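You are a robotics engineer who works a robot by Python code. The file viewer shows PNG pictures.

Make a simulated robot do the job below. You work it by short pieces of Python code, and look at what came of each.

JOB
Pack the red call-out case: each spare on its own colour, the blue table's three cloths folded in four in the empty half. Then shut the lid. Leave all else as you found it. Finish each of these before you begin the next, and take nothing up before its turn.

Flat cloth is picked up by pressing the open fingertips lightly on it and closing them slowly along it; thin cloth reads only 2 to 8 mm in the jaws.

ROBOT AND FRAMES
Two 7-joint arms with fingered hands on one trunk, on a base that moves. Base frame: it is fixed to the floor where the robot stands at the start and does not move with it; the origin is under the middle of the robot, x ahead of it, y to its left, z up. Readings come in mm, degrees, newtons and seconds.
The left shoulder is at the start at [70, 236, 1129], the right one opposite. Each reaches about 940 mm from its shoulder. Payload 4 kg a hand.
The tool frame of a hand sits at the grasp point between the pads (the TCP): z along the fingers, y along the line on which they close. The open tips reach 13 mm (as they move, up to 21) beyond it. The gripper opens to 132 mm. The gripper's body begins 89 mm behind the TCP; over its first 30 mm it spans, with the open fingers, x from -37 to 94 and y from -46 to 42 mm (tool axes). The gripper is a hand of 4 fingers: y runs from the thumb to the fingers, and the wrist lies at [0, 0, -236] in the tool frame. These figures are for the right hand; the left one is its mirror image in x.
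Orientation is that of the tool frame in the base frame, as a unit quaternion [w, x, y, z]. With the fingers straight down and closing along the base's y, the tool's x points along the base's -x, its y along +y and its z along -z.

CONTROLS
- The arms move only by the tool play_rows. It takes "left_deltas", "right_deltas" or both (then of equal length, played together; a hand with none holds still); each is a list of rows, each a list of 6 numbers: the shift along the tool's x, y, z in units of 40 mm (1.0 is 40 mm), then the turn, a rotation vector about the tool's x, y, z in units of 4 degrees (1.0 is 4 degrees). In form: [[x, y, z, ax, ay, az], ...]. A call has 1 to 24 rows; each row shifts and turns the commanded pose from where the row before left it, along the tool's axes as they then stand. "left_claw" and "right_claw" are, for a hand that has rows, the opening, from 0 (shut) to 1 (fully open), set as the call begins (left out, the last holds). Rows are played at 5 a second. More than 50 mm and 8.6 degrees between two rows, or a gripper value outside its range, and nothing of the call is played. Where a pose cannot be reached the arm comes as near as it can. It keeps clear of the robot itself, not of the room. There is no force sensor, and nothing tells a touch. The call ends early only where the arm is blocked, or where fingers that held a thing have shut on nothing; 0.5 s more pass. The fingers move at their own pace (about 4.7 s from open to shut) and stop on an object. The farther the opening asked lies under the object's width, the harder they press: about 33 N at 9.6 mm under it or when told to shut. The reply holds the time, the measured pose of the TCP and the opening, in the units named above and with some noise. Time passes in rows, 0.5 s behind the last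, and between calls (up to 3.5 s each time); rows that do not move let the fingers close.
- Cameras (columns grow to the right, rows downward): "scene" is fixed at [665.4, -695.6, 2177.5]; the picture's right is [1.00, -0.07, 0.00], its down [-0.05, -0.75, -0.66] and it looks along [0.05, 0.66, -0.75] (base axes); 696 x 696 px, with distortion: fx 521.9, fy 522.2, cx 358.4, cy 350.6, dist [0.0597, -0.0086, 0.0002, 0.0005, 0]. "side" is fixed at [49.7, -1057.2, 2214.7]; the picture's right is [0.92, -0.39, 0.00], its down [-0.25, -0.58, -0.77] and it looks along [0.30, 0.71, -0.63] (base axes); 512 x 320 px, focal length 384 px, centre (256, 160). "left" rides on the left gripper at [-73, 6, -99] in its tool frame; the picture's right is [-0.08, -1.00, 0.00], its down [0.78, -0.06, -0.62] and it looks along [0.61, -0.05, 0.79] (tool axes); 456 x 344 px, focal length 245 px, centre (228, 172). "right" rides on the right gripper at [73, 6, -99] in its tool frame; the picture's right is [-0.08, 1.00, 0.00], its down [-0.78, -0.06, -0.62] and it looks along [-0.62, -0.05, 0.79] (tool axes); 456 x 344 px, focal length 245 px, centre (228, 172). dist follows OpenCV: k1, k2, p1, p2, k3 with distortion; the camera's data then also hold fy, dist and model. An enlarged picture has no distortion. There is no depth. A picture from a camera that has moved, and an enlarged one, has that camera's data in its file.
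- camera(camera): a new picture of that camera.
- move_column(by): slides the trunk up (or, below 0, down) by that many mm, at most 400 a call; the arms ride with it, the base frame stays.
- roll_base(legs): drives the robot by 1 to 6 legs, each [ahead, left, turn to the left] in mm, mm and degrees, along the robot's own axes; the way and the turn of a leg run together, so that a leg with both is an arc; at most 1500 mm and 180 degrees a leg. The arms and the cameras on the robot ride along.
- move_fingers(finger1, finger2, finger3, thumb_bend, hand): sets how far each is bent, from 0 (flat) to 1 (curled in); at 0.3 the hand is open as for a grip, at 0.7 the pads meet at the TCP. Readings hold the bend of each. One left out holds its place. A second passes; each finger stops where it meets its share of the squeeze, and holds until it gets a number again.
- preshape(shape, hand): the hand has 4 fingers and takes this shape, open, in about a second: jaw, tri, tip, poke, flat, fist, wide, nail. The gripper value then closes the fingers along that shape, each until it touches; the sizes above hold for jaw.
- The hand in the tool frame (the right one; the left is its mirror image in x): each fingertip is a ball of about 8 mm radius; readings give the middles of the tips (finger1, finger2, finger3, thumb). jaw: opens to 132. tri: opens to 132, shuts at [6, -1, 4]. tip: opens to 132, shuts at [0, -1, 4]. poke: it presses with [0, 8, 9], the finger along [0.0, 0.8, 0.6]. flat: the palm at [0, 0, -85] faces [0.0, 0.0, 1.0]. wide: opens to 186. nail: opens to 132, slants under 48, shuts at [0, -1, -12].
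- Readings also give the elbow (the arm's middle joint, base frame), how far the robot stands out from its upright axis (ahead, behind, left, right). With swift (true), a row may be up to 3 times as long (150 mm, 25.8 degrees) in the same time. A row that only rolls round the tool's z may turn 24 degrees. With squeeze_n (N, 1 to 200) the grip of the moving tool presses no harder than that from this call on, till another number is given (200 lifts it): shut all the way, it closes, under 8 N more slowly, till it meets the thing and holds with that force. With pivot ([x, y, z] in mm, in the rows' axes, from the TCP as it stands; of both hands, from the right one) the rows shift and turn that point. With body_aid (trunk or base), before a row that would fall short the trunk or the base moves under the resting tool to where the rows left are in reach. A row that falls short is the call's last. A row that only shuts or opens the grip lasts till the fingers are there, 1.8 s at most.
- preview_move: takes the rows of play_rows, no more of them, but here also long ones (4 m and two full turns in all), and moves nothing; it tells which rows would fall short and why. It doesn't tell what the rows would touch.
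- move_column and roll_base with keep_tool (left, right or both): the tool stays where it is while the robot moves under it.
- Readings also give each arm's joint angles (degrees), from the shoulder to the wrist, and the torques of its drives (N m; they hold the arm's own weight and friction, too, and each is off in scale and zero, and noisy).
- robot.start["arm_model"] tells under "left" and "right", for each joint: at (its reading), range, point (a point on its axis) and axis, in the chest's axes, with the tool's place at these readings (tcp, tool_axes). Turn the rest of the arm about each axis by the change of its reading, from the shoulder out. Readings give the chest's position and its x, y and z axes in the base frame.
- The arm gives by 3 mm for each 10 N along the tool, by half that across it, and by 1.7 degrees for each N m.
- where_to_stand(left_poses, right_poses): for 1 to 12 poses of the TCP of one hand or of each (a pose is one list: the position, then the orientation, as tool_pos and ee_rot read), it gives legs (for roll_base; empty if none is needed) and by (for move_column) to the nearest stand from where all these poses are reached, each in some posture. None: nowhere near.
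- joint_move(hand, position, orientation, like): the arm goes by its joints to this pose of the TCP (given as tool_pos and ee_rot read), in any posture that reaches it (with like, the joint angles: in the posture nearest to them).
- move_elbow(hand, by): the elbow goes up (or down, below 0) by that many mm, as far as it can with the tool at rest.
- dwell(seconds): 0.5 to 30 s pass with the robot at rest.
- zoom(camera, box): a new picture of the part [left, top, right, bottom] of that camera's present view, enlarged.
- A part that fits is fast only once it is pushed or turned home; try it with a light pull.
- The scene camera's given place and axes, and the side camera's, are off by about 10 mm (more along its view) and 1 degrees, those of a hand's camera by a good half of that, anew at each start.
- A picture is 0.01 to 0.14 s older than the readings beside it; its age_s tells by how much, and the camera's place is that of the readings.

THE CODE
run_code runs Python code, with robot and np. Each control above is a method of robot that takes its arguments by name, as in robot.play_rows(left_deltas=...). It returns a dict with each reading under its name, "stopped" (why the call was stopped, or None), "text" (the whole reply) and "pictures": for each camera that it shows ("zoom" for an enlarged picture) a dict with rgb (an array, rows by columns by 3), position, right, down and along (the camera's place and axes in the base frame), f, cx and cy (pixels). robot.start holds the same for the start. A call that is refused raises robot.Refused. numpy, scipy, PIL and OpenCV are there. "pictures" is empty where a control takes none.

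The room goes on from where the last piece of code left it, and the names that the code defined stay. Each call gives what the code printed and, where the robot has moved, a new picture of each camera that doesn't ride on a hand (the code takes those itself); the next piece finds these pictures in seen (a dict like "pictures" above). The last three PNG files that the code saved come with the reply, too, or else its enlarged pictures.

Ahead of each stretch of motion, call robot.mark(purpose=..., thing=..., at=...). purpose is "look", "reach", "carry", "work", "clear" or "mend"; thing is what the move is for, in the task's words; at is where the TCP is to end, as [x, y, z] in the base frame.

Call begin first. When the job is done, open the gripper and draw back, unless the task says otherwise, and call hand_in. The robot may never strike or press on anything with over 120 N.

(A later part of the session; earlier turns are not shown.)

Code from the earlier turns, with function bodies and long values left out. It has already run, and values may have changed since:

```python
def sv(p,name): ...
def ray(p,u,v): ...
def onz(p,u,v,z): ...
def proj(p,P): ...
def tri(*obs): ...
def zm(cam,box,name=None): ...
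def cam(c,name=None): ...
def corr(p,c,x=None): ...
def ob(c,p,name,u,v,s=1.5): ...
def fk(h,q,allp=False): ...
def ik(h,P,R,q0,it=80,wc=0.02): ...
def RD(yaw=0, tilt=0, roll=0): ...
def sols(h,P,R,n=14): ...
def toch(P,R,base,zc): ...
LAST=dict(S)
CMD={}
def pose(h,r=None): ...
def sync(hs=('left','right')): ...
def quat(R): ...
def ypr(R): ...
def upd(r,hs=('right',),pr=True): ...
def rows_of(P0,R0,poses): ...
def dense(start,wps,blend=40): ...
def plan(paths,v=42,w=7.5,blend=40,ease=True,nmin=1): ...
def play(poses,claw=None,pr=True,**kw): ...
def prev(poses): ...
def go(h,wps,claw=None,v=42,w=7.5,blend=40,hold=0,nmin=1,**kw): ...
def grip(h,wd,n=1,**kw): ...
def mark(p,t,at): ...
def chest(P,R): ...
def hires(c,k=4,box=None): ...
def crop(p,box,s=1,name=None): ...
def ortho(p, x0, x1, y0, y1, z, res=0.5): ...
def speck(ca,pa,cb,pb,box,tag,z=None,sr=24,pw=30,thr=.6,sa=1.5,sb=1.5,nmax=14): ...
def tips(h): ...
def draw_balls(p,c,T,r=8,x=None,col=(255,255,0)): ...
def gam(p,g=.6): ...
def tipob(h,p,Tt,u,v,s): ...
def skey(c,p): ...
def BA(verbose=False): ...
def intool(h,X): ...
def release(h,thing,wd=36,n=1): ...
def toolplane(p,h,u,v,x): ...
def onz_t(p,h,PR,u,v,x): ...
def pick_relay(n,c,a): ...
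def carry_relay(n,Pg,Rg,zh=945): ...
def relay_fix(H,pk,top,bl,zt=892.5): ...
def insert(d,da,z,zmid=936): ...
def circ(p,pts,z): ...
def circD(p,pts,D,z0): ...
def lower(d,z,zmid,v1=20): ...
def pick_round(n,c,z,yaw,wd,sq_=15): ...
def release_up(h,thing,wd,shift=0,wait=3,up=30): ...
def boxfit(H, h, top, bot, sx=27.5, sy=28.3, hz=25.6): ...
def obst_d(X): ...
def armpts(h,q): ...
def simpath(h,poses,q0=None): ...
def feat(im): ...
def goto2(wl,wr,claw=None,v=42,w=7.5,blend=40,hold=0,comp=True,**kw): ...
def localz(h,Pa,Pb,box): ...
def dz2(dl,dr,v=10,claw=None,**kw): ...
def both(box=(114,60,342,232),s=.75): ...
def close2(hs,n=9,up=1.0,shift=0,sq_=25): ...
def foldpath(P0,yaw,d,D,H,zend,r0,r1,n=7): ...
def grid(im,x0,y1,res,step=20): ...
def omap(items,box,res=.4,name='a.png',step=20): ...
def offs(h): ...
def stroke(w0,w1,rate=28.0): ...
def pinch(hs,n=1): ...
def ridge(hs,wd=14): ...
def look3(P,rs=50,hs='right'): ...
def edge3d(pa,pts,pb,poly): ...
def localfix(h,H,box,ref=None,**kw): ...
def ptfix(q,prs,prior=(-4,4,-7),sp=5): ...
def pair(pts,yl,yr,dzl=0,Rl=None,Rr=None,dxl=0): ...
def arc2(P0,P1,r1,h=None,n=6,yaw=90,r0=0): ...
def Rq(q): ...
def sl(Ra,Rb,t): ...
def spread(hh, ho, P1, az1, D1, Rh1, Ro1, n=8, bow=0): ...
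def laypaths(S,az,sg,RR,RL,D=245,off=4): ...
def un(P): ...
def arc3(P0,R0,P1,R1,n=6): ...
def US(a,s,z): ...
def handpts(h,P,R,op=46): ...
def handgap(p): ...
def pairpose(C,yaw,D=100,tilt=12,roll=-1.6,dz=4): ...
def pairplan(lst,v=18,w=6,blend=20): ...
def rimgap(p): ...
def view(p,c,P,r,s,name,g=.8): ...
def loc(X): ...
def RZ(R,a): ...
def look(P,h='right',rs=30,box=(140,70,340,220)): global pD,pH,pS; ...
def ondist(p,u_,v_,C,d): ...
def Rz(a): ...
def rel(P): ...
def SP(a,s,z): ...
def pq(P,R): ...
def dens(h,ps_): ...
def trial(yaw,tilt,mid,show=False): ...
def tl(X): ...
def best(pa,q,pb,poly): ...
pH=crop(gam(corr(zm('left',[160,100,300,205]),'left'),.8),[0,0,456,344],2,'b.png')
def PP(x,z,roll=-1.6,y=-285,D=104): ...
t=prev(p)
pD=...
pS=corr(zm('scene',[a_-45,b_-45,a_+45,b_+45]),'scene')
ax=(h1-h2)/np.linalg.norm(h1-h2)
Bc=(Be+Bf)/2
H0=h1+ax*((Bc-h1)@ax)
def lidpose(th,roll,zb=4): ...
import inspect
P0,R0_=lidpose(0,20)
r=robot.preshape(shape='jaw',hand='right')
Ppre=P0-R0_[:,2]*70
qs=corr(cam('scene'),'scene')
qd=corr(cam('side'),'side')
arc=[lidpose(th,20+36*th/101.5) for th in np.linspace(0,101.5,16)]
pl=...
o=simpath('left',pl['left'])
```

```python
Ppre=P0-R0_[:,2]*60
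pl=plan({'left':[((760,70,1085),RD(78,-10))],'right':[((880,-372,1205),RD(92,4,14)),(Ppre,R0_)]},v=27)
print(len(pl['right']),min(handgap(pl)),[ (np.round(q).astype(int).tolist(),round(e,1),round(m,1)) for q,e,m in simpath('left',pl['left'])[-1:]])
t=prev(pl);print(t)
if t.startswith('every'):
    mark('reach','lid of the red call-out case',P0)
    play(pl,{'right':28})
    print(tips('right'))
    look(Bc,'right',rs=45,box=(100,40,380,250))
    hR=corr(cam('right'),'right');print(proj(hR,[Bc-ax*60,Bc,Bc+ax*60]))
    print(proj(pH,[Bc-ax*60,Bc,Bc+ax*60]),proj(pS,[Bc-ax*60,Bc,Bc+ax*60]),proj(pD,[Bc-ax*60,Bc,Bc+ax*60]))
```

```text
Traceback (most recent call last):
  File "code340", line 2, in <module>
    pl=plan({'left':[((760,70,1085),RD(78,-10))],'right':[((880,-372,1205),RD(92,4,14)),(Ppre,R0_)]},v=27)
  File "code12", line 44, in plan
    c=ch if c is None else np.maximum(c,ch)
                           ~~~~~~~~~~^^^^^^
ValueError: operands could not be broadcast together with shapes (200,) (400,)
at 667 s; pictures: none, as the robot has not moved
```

```python
pl=plan({'left':[((790,-75,1070),RD(86,-11)),((760,70,1085),RD(78,-10))],'right':[((880,-372,1205),RD(92,4,14)),(Ppre,R0_)]},v=27)
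print(len(pl['right']),min(handgap(pl)),[ (np.round(q).astype(int).tolist(),round(e,1),round(m,1)) for q,e,m in simpath('left',pl['left'])[-1:]])
t=prev(pl);print(t)
if t.startswith('every'):
    mark('reach','lid of the red call-out case',P0)
    play(pl,{'right':28})
    print(tips('right'))
    look(Bc,'right',rs=45,box=(100,40,380,250))
    hR=corr(cam('right'),'right');print(proj(hR,[Bc-ax*60,Bc,Bc+ax*60]))
    print(proj(pH,[Bc-ax*60,Bc,Bc+ax*60]),proj(pS,[Bc-ax*60,Bc,Bc+ax*60]),proj(pD,[Bc-ax*60,Bc,Bc+ax*60]))
```

```text
14 78 [([115, 47, -115, 108, -71, 20, -41], np.float64(0.0), np.float64(12.6))]
every row is in reach
left fingertips at the last pose, as now bent (base frame): [[664.0, 115.0, 1093.0], [730.0, 75.0, 1080.0], [655.0, 71.0, 1101.0], [788.0, 63.0, 1081.0]]
right fingertips at the last pose, as now bent (base frame): [[975.0, -405.0, 1186.0], [976.0, -382.0, 1186.0], [973.0, -359.0, 1185.0], [1111.0, -377.0, 1237.0]]
left [ 759.5   70.  1085.4] ypr [78.1 -9.9  0.2] w 40.7 q [121, 46, -124, 110, -65, 23, -39] t 671.3
right [1042.1 -379.4 1216.8] ypr [91.9  0.1 20. ] w 29.3 q [117, 12, -129, 44, -66, 32, -56] t 671.3
[[1023.6 -402.1 1205. ]
 [1023.4 -379.9 1204.6]
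 [1022.8 -357.9 1204.4]
 [1064.6 -379.1 1222.7]]
[[226.5   5. ]
 [234.1 107.4]
 [239.  173.5]]
[[ 412.2 -111.8]
 [ 436.8  221.7]
 [ 452.7  436.9]] [[448.5 618.1]
 [353.6 351.8]
 [266.2 106.3]] [[713.  496.3]
 [519.9 327.5]
 [337.6 168.2]]
at 671 s; pictures: scene, side, a.png, b.png, c.png
```

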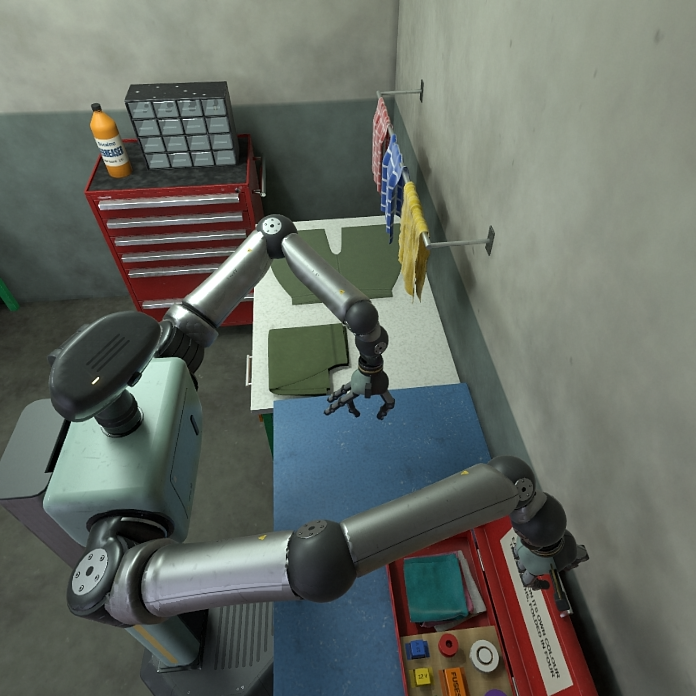

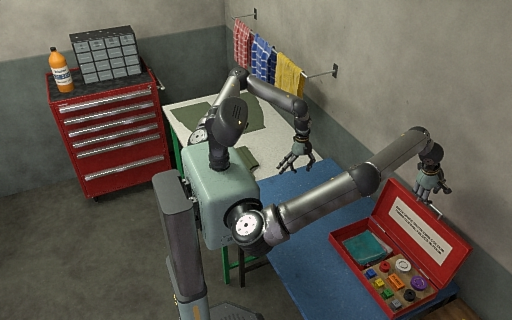

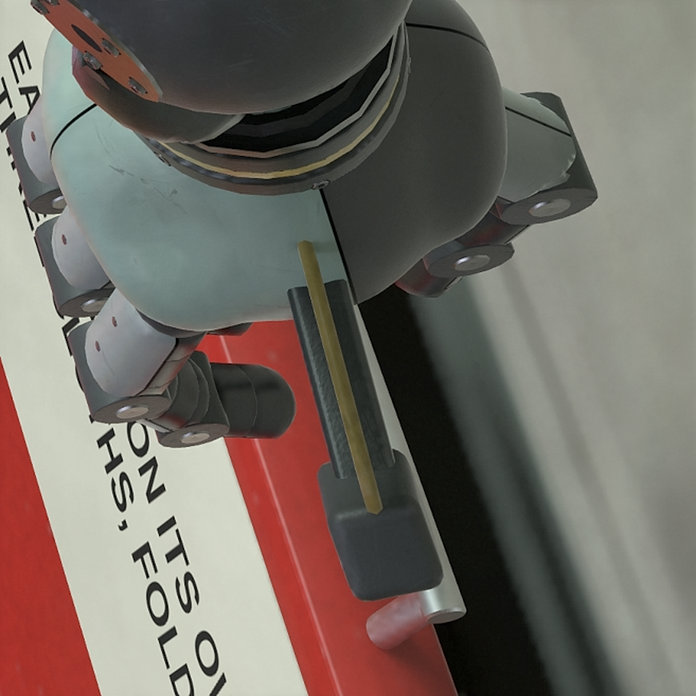

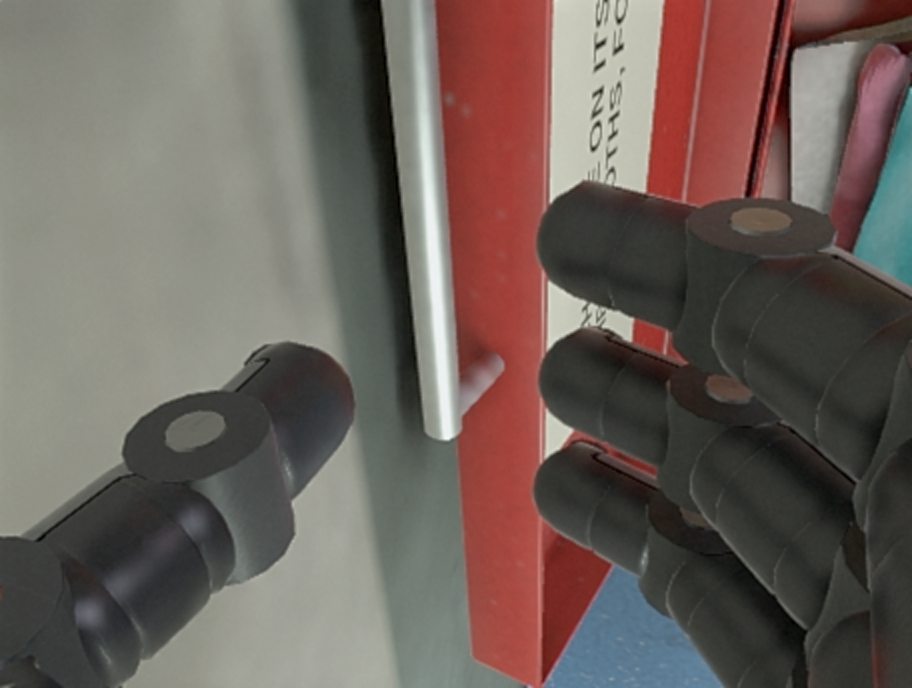

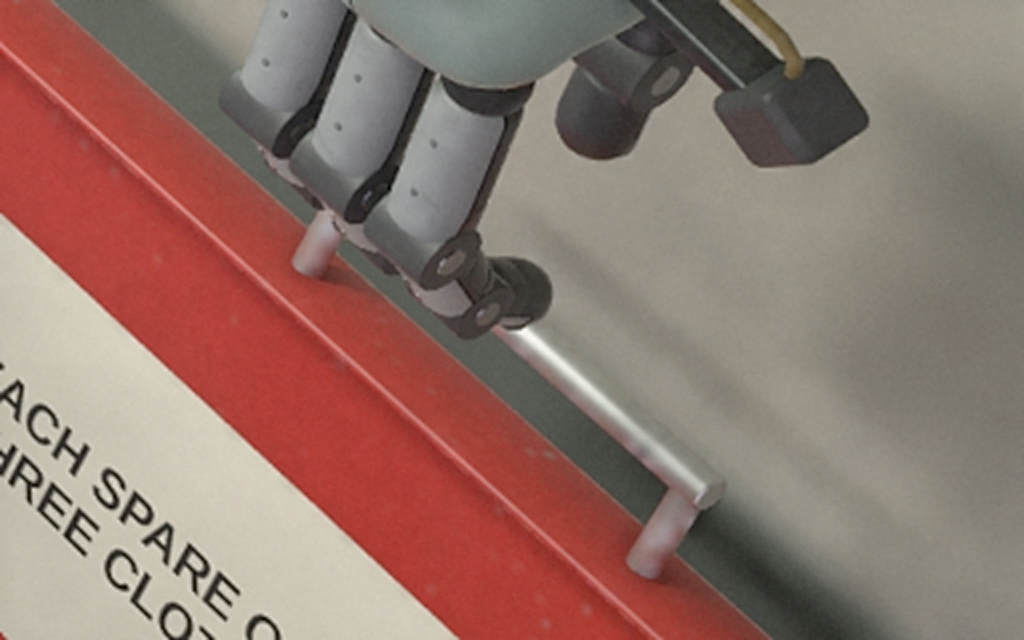

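```python
print('tips in hand cam',proj(pH,tips('right')))
print('tips in side',proj(pD,tips('right')))
print('tips in scene',proj(pS,tips('right')))
print('near end',tri((pS,447,612),(pD,709,494)))
P,R=pose('right')
# bar plane from the hand camera
o1,d1=ray(pH,442,432);o2,d2=ray(pH,409,2)
n=np.cross(d1,d2);n/=np.linalg.norm(n)
print('dist of Bc from the plane',(Bc-o1)@n,'n',n,'n.ax',n@ax)
print(np.array(LAST['right_fingertips']))
print('Bc in tool',R.T@(Bc-P))
# width of the bar -> distance
for (ua,ub,v) in ((385,435,2),(403,452,200),(424,461,425)):
    a=ray(pH,ua,v)[1];b=ray(pH,ub,v)[1];ang=np.arccos(a@b);m=(a+b)/np.linalg.norm(a+b)
    X=o1+m*5/np.sin(ang/2);print(X)
```

```text
tips in hand cam [[590.5 242.2]
 [580.4 373.3]
 [573.8 477.9]
 [291.3 398.7]]
tips in side [[518.  295.6]
 [447.7 234. ]
 [378.9 173.7]
 [606.1 126. ]]
tips in scene [[271.1 396.3]
 [239.2 297.5]
 [207.5 202.3]
 [435.9 250.1]]
near end (array([1067.3, -436.9, 1154.4]), [0.1, 0.1])
dist of Bc from the plane 2.360653014928719 n [-0.9 -0.  -0.4] n.ax 0.005601781837444277
[[ 22.1  22.1   4.5]
 [ -0.1  21.8   5.1]
 [-22.1  21.7   5.3]
 [  0.4 -23.2   2.1]]
Bc in tool [-0.2 -0.2 65.5]
[1073.6 -418.2 1142. ]
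[1064.1 -386.  1161.8]
[1067.3 -317.2 1149.9]
at 671 s; pictures: none, as the robot has not moved
```

```python
dB=np.array([2.6,0,0.3])
Bc=Bc+dB;H0=H0+dB*np.array([.6,0,0])
P0,R0_=lidpose(0,20,zb=3)
mark('reach','lid of the red call-out case',P0)
go('right',[(P0,R0_)],v=14)
print(tips('right'),Bc)
look(Bc,'right',rs=45,box=(130,80,350,246))
print('bar',proj(pH,[Bc-ax*60,Bc,Bc+ax*60]),proj(pD,[Bc-ax*60,Bc,Bc+ax*60]),proj(pS,[Bc-ax*60,Bc,Bc+ax*60]))
print('tips',proj(pH,tips('right')))
```

```text
right [1065.9 -379.  1159.9] ypr [92.   0.1 20. ] w 29.3 q [109, 8, -132, 35, -61, 33, -56] t 673.6
[[1047.4 -401.7 1148.1]
 [1047.2 -379.5 1147.7]
 [1046.6 -357.5 1147.5]
 [1088.4 -378.6 1165.8]] [1067.3 -378.4 1155.6]
bar [[ 392.2 -243.8]
 [ 437.1  321.1]
 [ 461.4  627.4]] [[706.  492.1]
 [512.8 323.5]
 [330.2 164.4]] [[444.7 617.1]
 [349.4 350.8]
 [261.5 105.3]]
tips [[626.3 138. ]
 [613.5 304.7]
 [605.4 438. ]
 [246.1 337.3]]
at 674 s; pictures: scene, side, a.png, b.png, c.png
```

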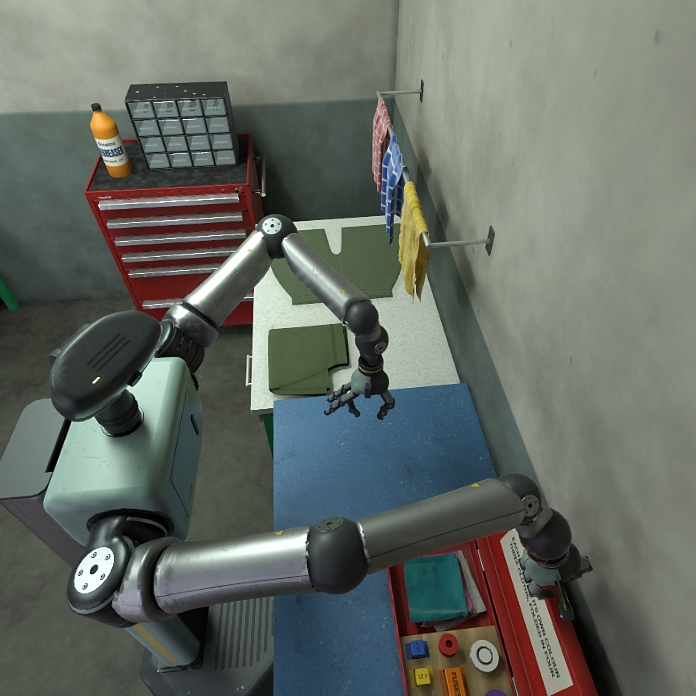

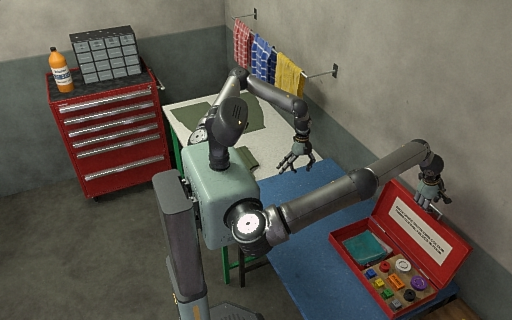

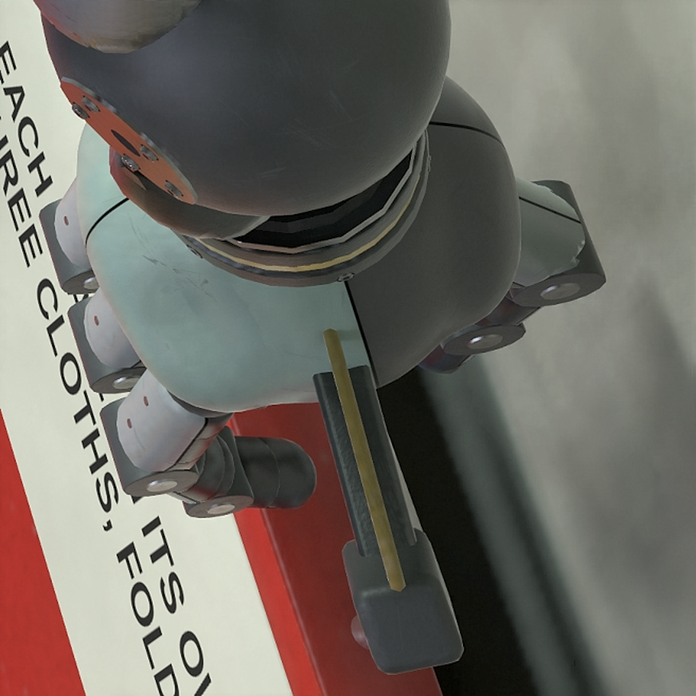

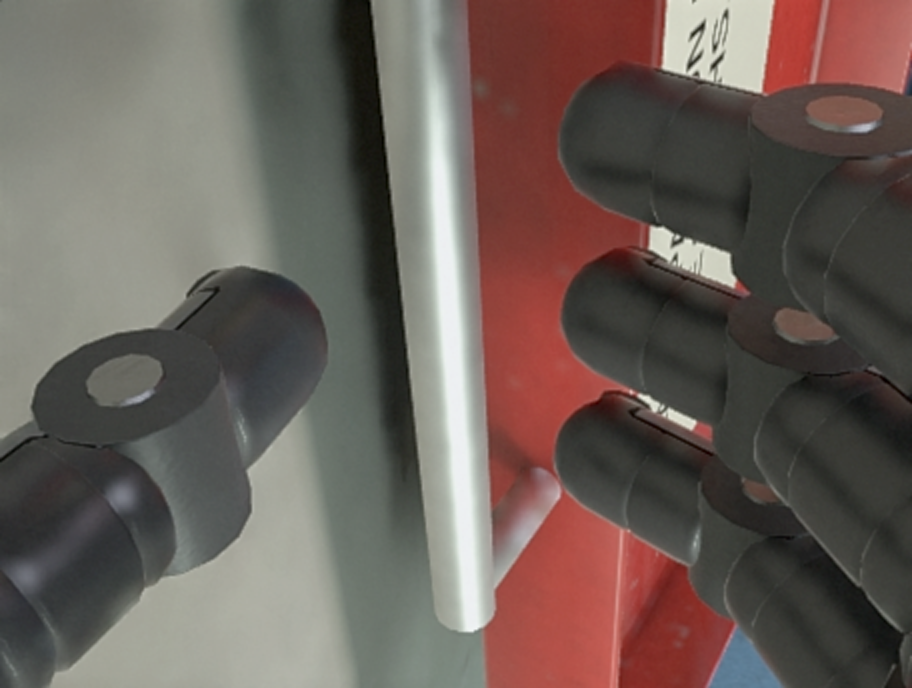

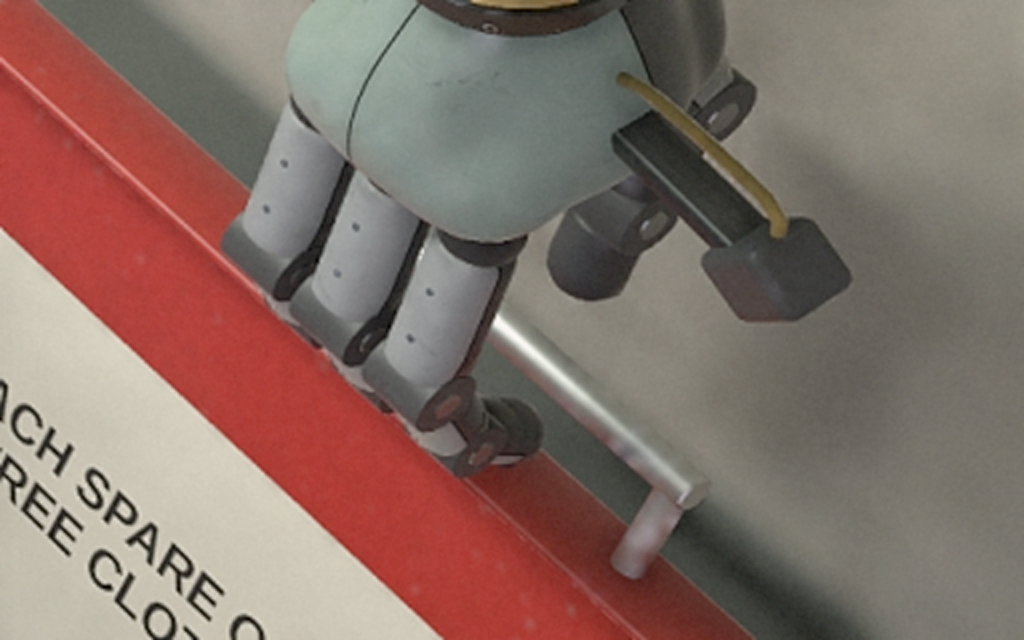

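```python
P0,R0_=lidpose(0,20,zb=1.5)
mark('reach','lid of the red call-out case',P0)
r=play({'right':[(P0,R0_)]*7},{'right':0},squeeze_n=18)
print(LAST['right_fingertips'],LAST['right_bend'],LAST['right_joint torques'])
look(Bc,'right',rs=45,box=(130,80,350,246))
print('bar',proj(pH,[Bc-ax*60,Bc,Bc+ax*60]),proj(pD,[Bc-ax*60,Bc,Bc+ax*60]))
print('tips',proj(pH,tips('right')))
```

```text
right [1064.4 -379.1 1159.5] ypr [91.9  0.1 20. ] w 3.5 q [109, 8, -132, 35, -61, 33, -56] t 675.5
  off by right [-2.4 -0.7  2.5]
[[23.2, 6.9, 5.4], [0.0, 8.1, 4.9], [-23.7, 7.9, 5.2], [-0.1, -10.7, 0.7]] [0.7, 0.7, 0.7, 0.68] [28.62, -0.15, 4.33, -5.71, 1.22, -0.48, 0.0]
bar [[ 372.8 -239.1]
 [ 423.7  322.3]
 [ 451.3  627.4]] [[706.  492.1]
 [512.8 323.5]
 [330.2 164.4]]
tips [[483.9 136. ]
 [500.2 312.4]
 [502.8 452.7]
 [346.6 342.2]]
at 675 s; pictures: scene, side, a.png, b.png, c.png
```

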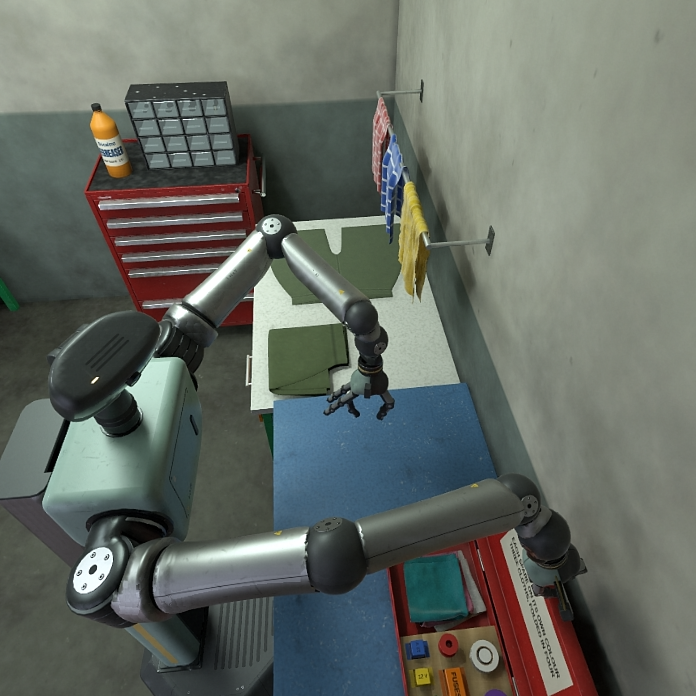

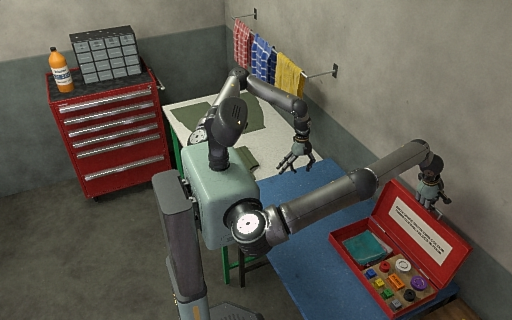

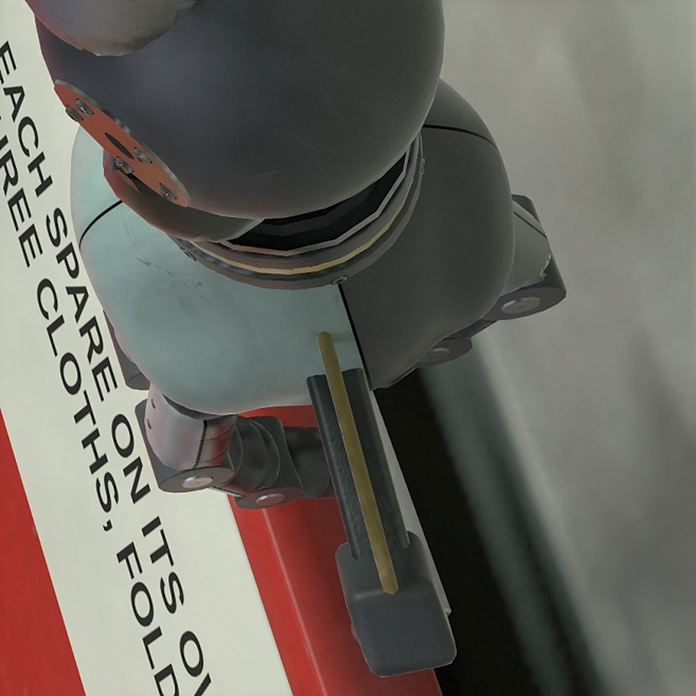

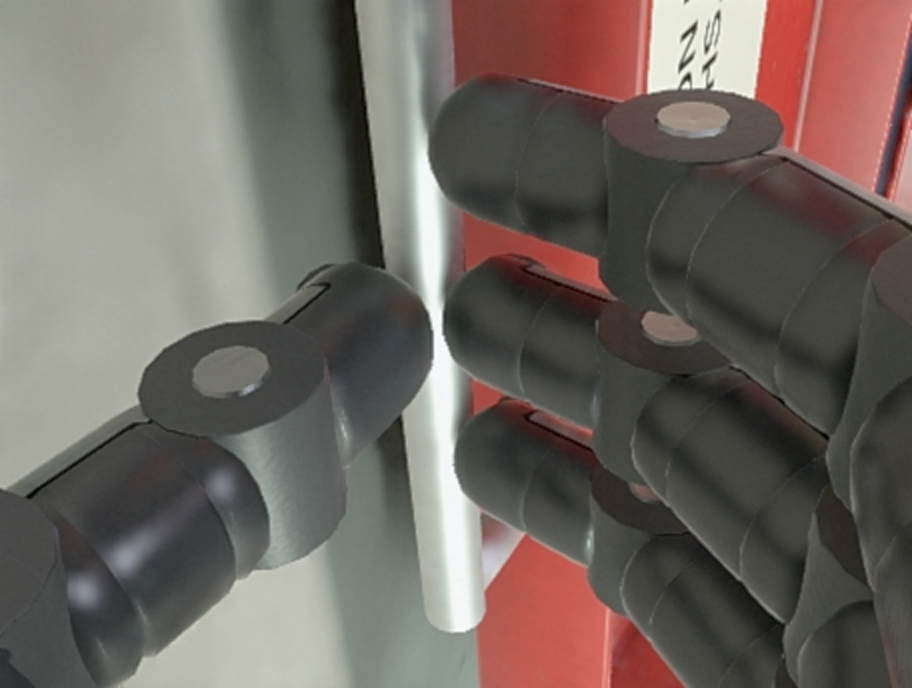

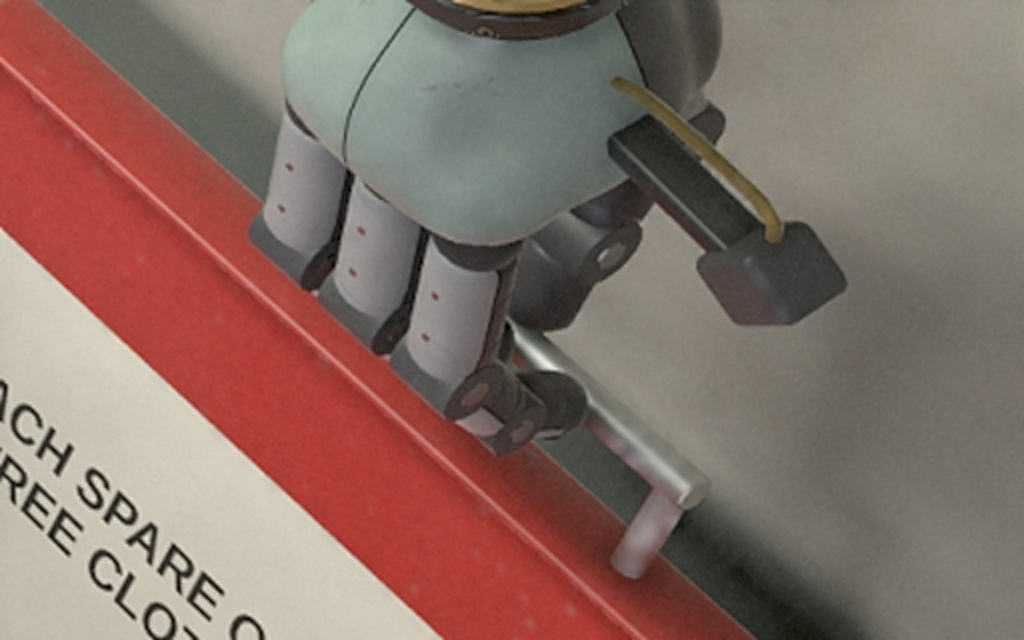

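```python
Bc=np.array([1070.,-378.4,1151.0])
P0,R0_=lidpose(0,20,zb=2.0)
print(P0,CMD['right'][0],R0_.T@(P0-CMD['right'][0]))
mark('mend','lid of the red call-out case',P0)
Pa=CMD['right'][0]
seq=[(Pa,R0_)]*2+[(Pa+(P0-Pa)*s,R0_) for s in (.15,.5,.85,1)]
r=play({'right':seq},{'right':22})
print(LAST['right_fingertips'],LAST['right_joint torques'])
look(Bc,'right',rs=45,box=(130,80,350,246))
print('bar',proj(pH,[Bc-ax*60,Bc,Bc+ax*60]))
print('tips',proj(pH,tips('right')),proj(pD,tips('right')))
```

```text
[1069.3 -378.4 1152.9] [1066.8 -378.4 1157. ] [ 0.1 -1.   4.7]
right [1068.3 -379.1 1154.2] ypr [92.   0.1 20. ] w 22.4 q [108, 8, -133, 34, -61, 34, -56] t 677.8
[[23.2, 19.5, 4.9], [0.3, 19.2, 5.0], [-23.4, 19.6, 4.7], [0.5, -19.9, 3.3]] [29.51, 0.0, 4.57, -5.03, 0.63, -0.08, 0.02]
bar [[ 386.  -234.8]
 [ 432.8  329.1]
 [ 458.2  634.5]]
tips [[602.8 132.2]
 [593.1 306.7]
 [590.7 451.3]
 [275.3 332.5]] [[523.  447.6]
 [452.6 383.2]
 [378.8 318.6]
 [584.8 293.4]]
at 678 s; pictures: scene, side, a.png, b.png, c.png
```

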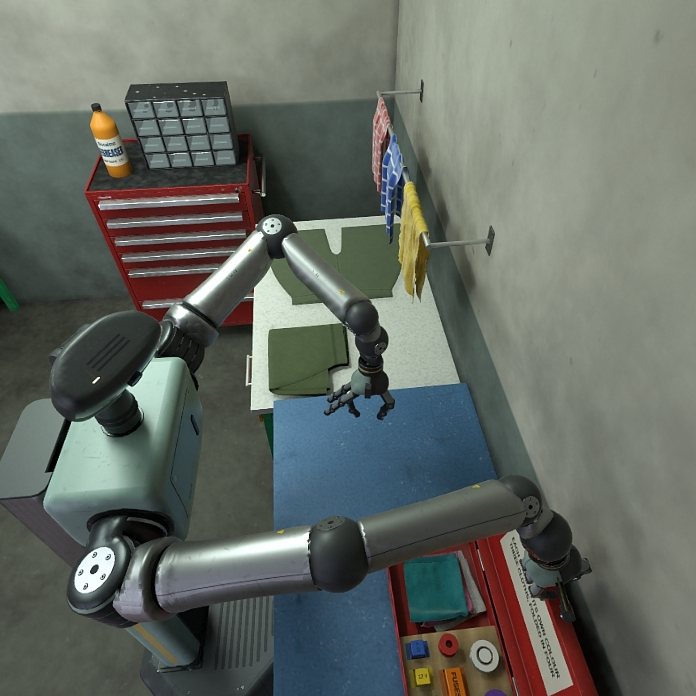

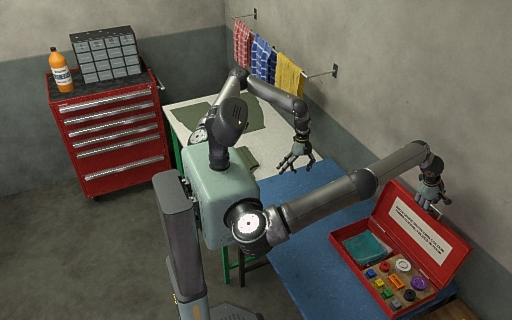

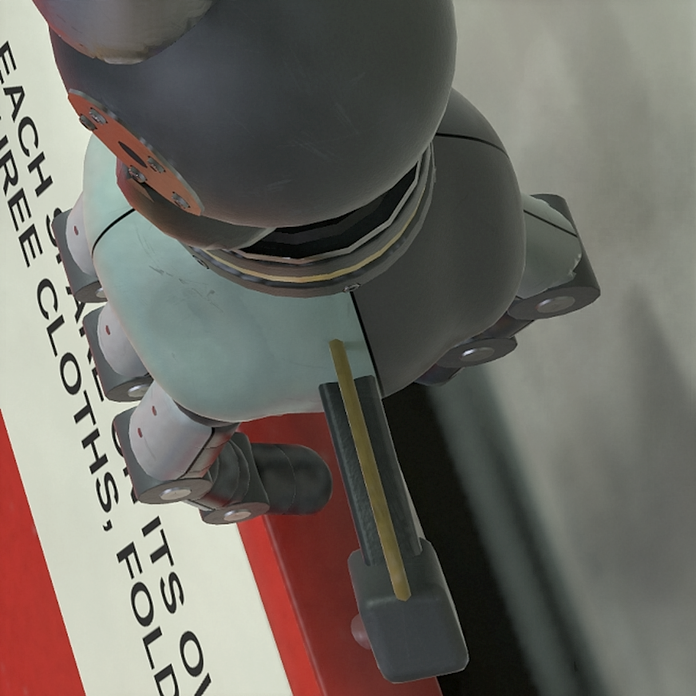

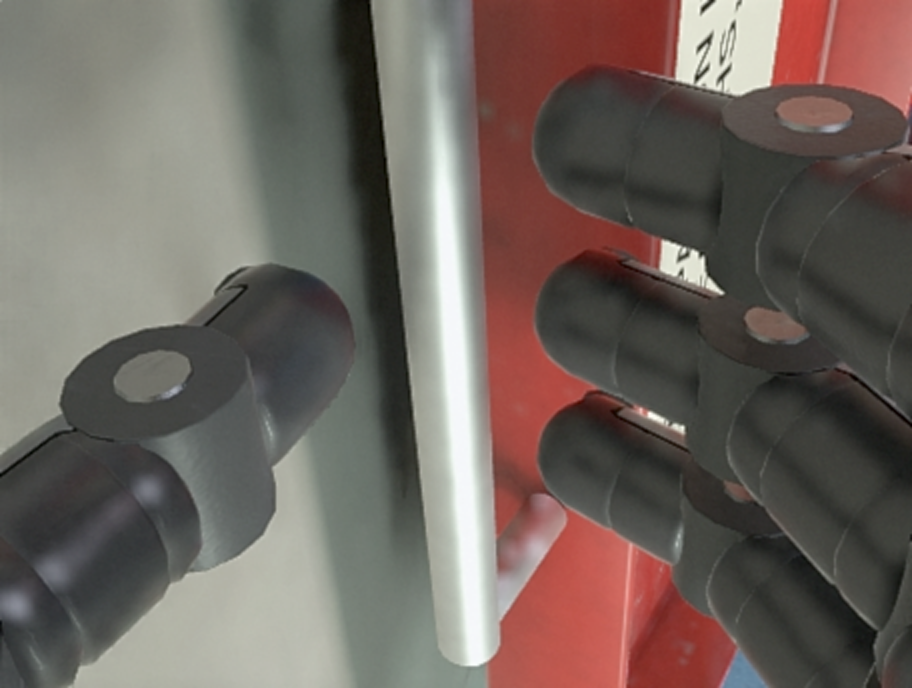

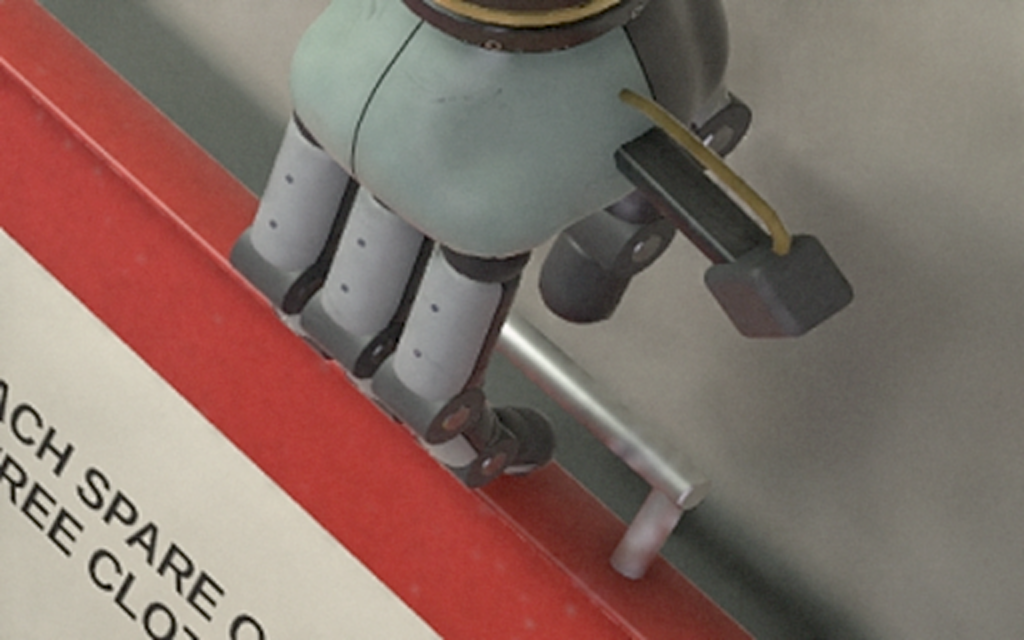

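```python
Bc=Bc+R0_[:,2]*2.0
P0,R0_=lidpose(0,20,zb=2.0)
mark('mend','lid of the red call-out case',P0)
r=play({'right':[(P0,R0_)]*5},{'right':0},squeeze_n=18)
print(LAST['right_fingertips'],LAST['right_bend'],LAST['right_joint torques'])
look(Bc,'right',rs=45,box=(130,80,350,246))
print(Bc,np.linalg.norm(Bc-H0))
```

```text
right [1069.4 -378.8 1151.2] ypr [92.1  0.1 19.9] w 7.3 q [108, 7, -133, 33, -60, 34, -56] t 679.3
[[23.6, 9.9, 4.8], [0.0, 11.2, 4.9], [-22.7, 10.9, 4.9], [0.6, -11.0, 2.2]] [0.69, 0.69, 0.68, 0.68] [31.73, 0.32, 3.96, -6.12, 1.0, -0.36, 0.05]
[1070.7 -378.4 1149.1] 247.20580729949782
at 679 s; pictures: scene, side, a.png, b.png, c.png
```

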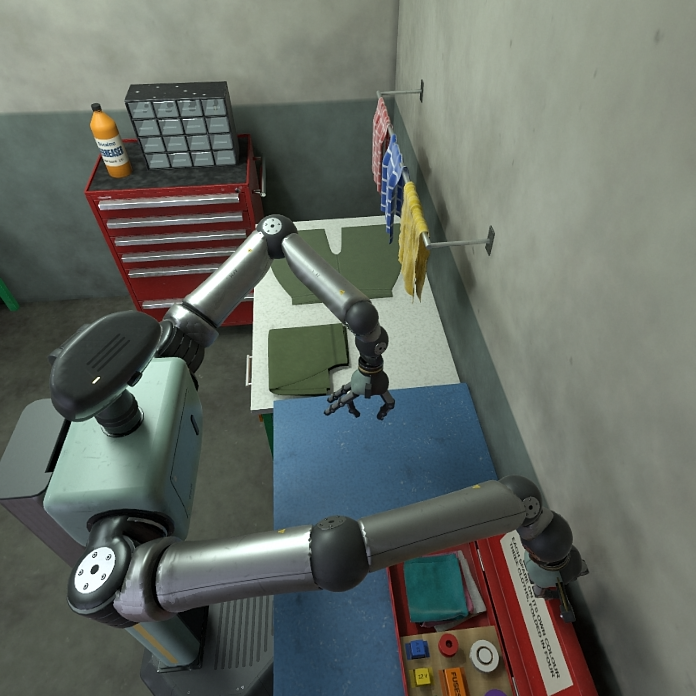

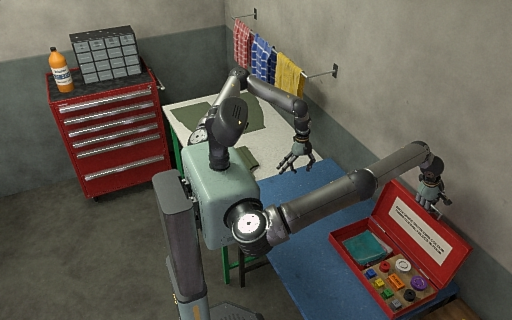

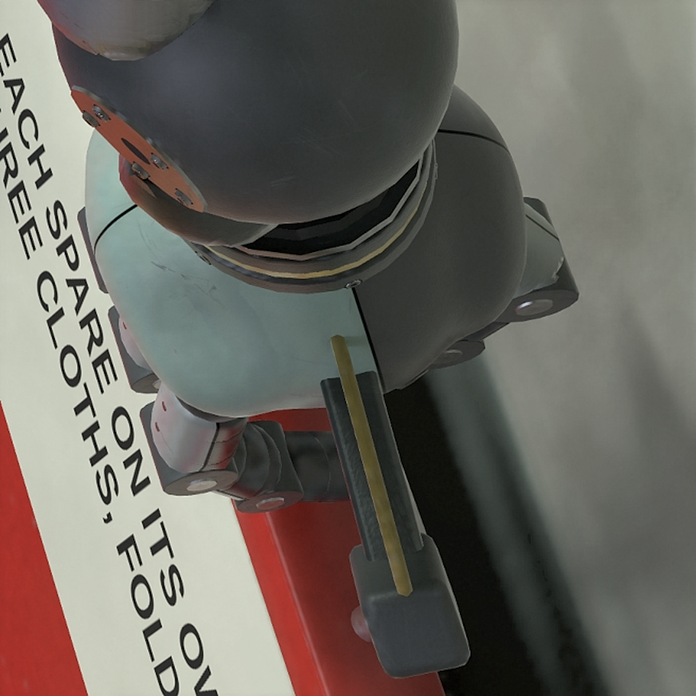

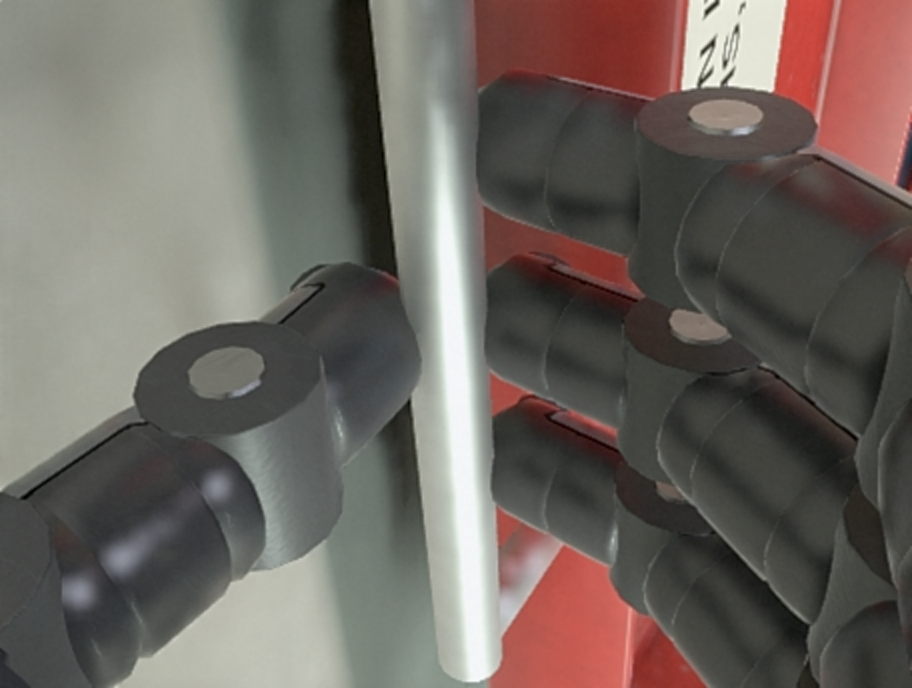

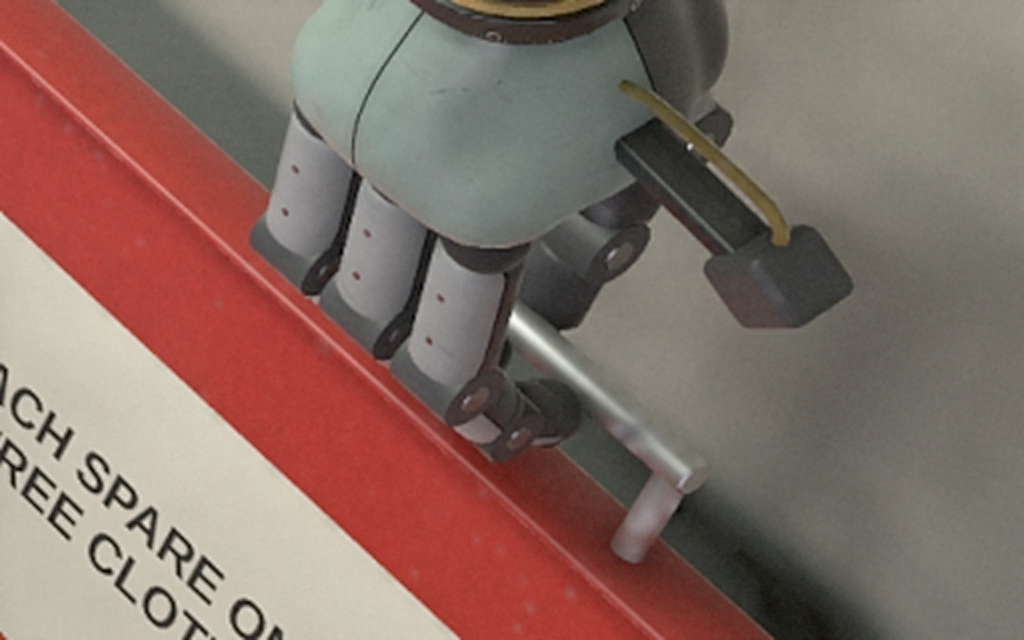

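```python
eo=np.cross(ax,[0,0,1.]);eo/=np.linalg.norm(eo)   # horizontal, toward the wall
d=Bc-H0;a0=np.degrees(np.arctan2(d@eo,d[2]));r0=np.hypot(d@eo,d[2]);ya=d@ax;a1=-86.4
print(eo,a0,r0,ya)
def lp(s,dr=0,zb=2.0):
    a=np.radians(a0+(a1-a0)*s);rr=r0+2.5*min(s,1)+dr
    B=H0+ax*ya+eo*rr*np.sin(a)+np.array([0,0,rr*np.cos(a)]);R=RD(92,0,20+36*min(s,1));return B-R[:,2]*zb,R
print(lp(0)[0],CMD['right'][0],lp(1)[0])
def ease(s0,s1,n):
    w=np.ones(n);w[0]=.3;w[1]=.7;w[-1]=.35;w[-2]=.75;return s0+(s1-s0)*np.cumsum(w)/w.sum()
p1={'right':[lp(s) for s in ease(0,.5,14)]}
t=prev(p1);print(t)
if t.startswith('every'):
    mark('work','lid of the red call-out case',lp(1)[0])
    r=play(p1)
    print(LAST['right_fingertips'],LAST['right_joint torques'],LAST['right_elbow'])
    P,R=pose('right');print('off',P-CMD['right'][0])
    look(P,'right',rs=110,box=(130,80,350,246))
```

```text
[ 1.  0. -0.] 16.422411264730933 247.20575337468415 -0.16328212176728982
[1070.  -378.4 1151. ] [1070.  -378.4 1151. ] [ 750.1 -390.   928.8]
every row is in reach
right fingertips at the last pose, as now bent (base frame): [[852.0, -409.0, 1107.0], [851.0, -386.0, 1107.0], [850.0, -363.0, 1107.0], [866.0, -386.0, 1123.0]]
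right [ 855.6 -386.8 1117.5] ypr [91.8 -0.1 38.3] w 6.4 q [119, 51, -120, 123, -59, -24, -26] t 682.5
[[22.9, 11.7, 5.7], [0.3, 10.5, 6.1], [-23.3, 11.1, 6.6], [0.6, -11.0, 2.2]] [18.42, -3.65, 10.06, -1.34, 0.46, -0.59, 0.04] [540.0, -639.8, 1445.2]
off [-1.6 -0.7  0.4]
Traceback (most recent call last):
  File "code347", line 17, in <module>
    look(P,'right',rs=110,box=(130,80,350,246))
    ~~~~^^^^^^^^^^^^^^^^^^^^^^^^^^^^^^^^^^^^^^^
  File "code243", line 6, in look
    q=corr(cam('scene'),'scene');uu,vv=proj(q,P);pS=corr(zm('scene',[uu-rs,vv-rs,uu+rs,vv+rs]),'scene');sv(gam(pS,.8),'a.png')
                                                         ~~^^^^^^^^^^^^^^^^^^^^^^^^^^^^^^^^^^^
  File "code3", line 29, in zm
    p=robot.zoom(camera=cam,box=[int(b) for b in box])['pictures']['zoom']
      ~~~~~~~~~~^^^^^^^^^^^^^^^^^^^^^^^^^^^^^^^^^^^^^^
Refused: 708 is not a number from 0 to 696
at 683 s; pictures: scene, side
```

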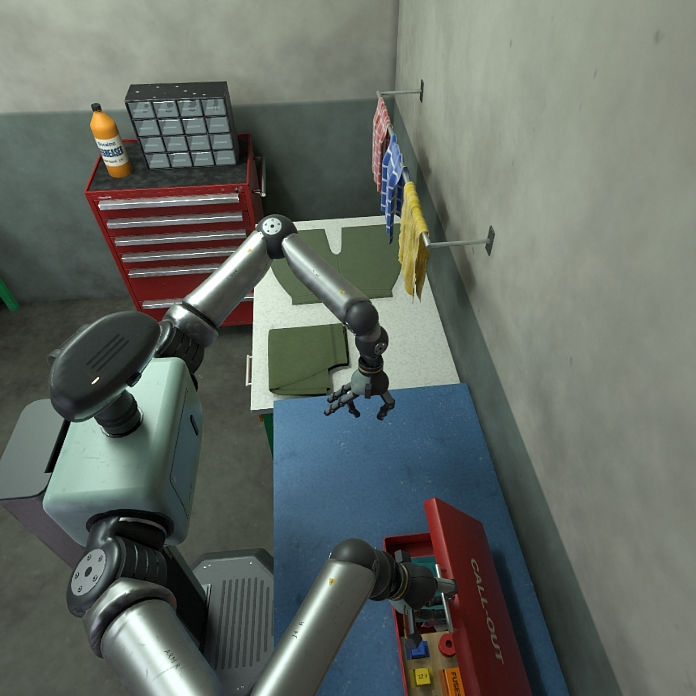

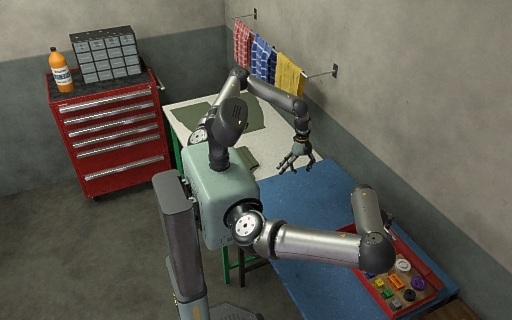

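```python
pH=crop(gam(corr(zm('right',(130,80,350,246)),'right'),.7),[0,0,456,344],2,'b.png')
hR=crop(gam(corr(cam('right'),'right'),.7),[0,0,456,344],2,'a.png')
p2={'right':[lp(s) for s in ease(.5,.95,16)]}
print(prev(p2))
for q,e,m in simpath('right',p2['right']+[lp(1)]): print(np.round(q).astype(int),np.round(e,1),np.round(m,1))
```

```text
every row is in reach
right fingertips at the last pose, as now bent (base frame): [[752.0, -413.0, 939.0], [751.0, -390.0, 939.0], [750.0, -367.0, 939.0], [760.0, -390.0, 959.0]]
[ 115   53 -116  122  -61  -25  -27] 0.0 21.8
[ 112   54 -113  124  -62  -28  -27] 0.0 19.9
[ 108   56 -111  127  -62  -32  -27] 0.0 17.4
[ 105   58 -109  129  -62  -36  -27] 0.0 15.0
[ 101   59 -107  131  -62  -40  -28] 0.0 13.0
[  98   61 -106  133  -61  -44  -30] 0.0 11.3
[  94   62 -105  134  -58  -48  -32] 0.0 9.9
[  89   64 -103  135  -54  -52  -36] 0.0 8.9
[  84   66 -102  136  -48  -55  -42] 0.0 8.2
[  78   68 -101  136  -39  -59  -52] 0.0 7.8
[  72   70 -102  136  -24  -61  -66] 0.0 7.8
[  66   71 -103  136   -5  -62  -83] 0.0 8.2
[  60   70 -105  135   14  -62  -99] 0.0 9.3
[  54   69 -106  133   29  -60 -111] 0.0 10.9
[  50   67 -105  132   37  -58 -118] 0.0 12.3
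[  47   67 -103  131   39  -57 -121] 0.0 13.1
[  41   64 -103  127   49  -53 -128] 0.0 16.8
at 683 s; pictures: scene, side, b.png, a.png
```

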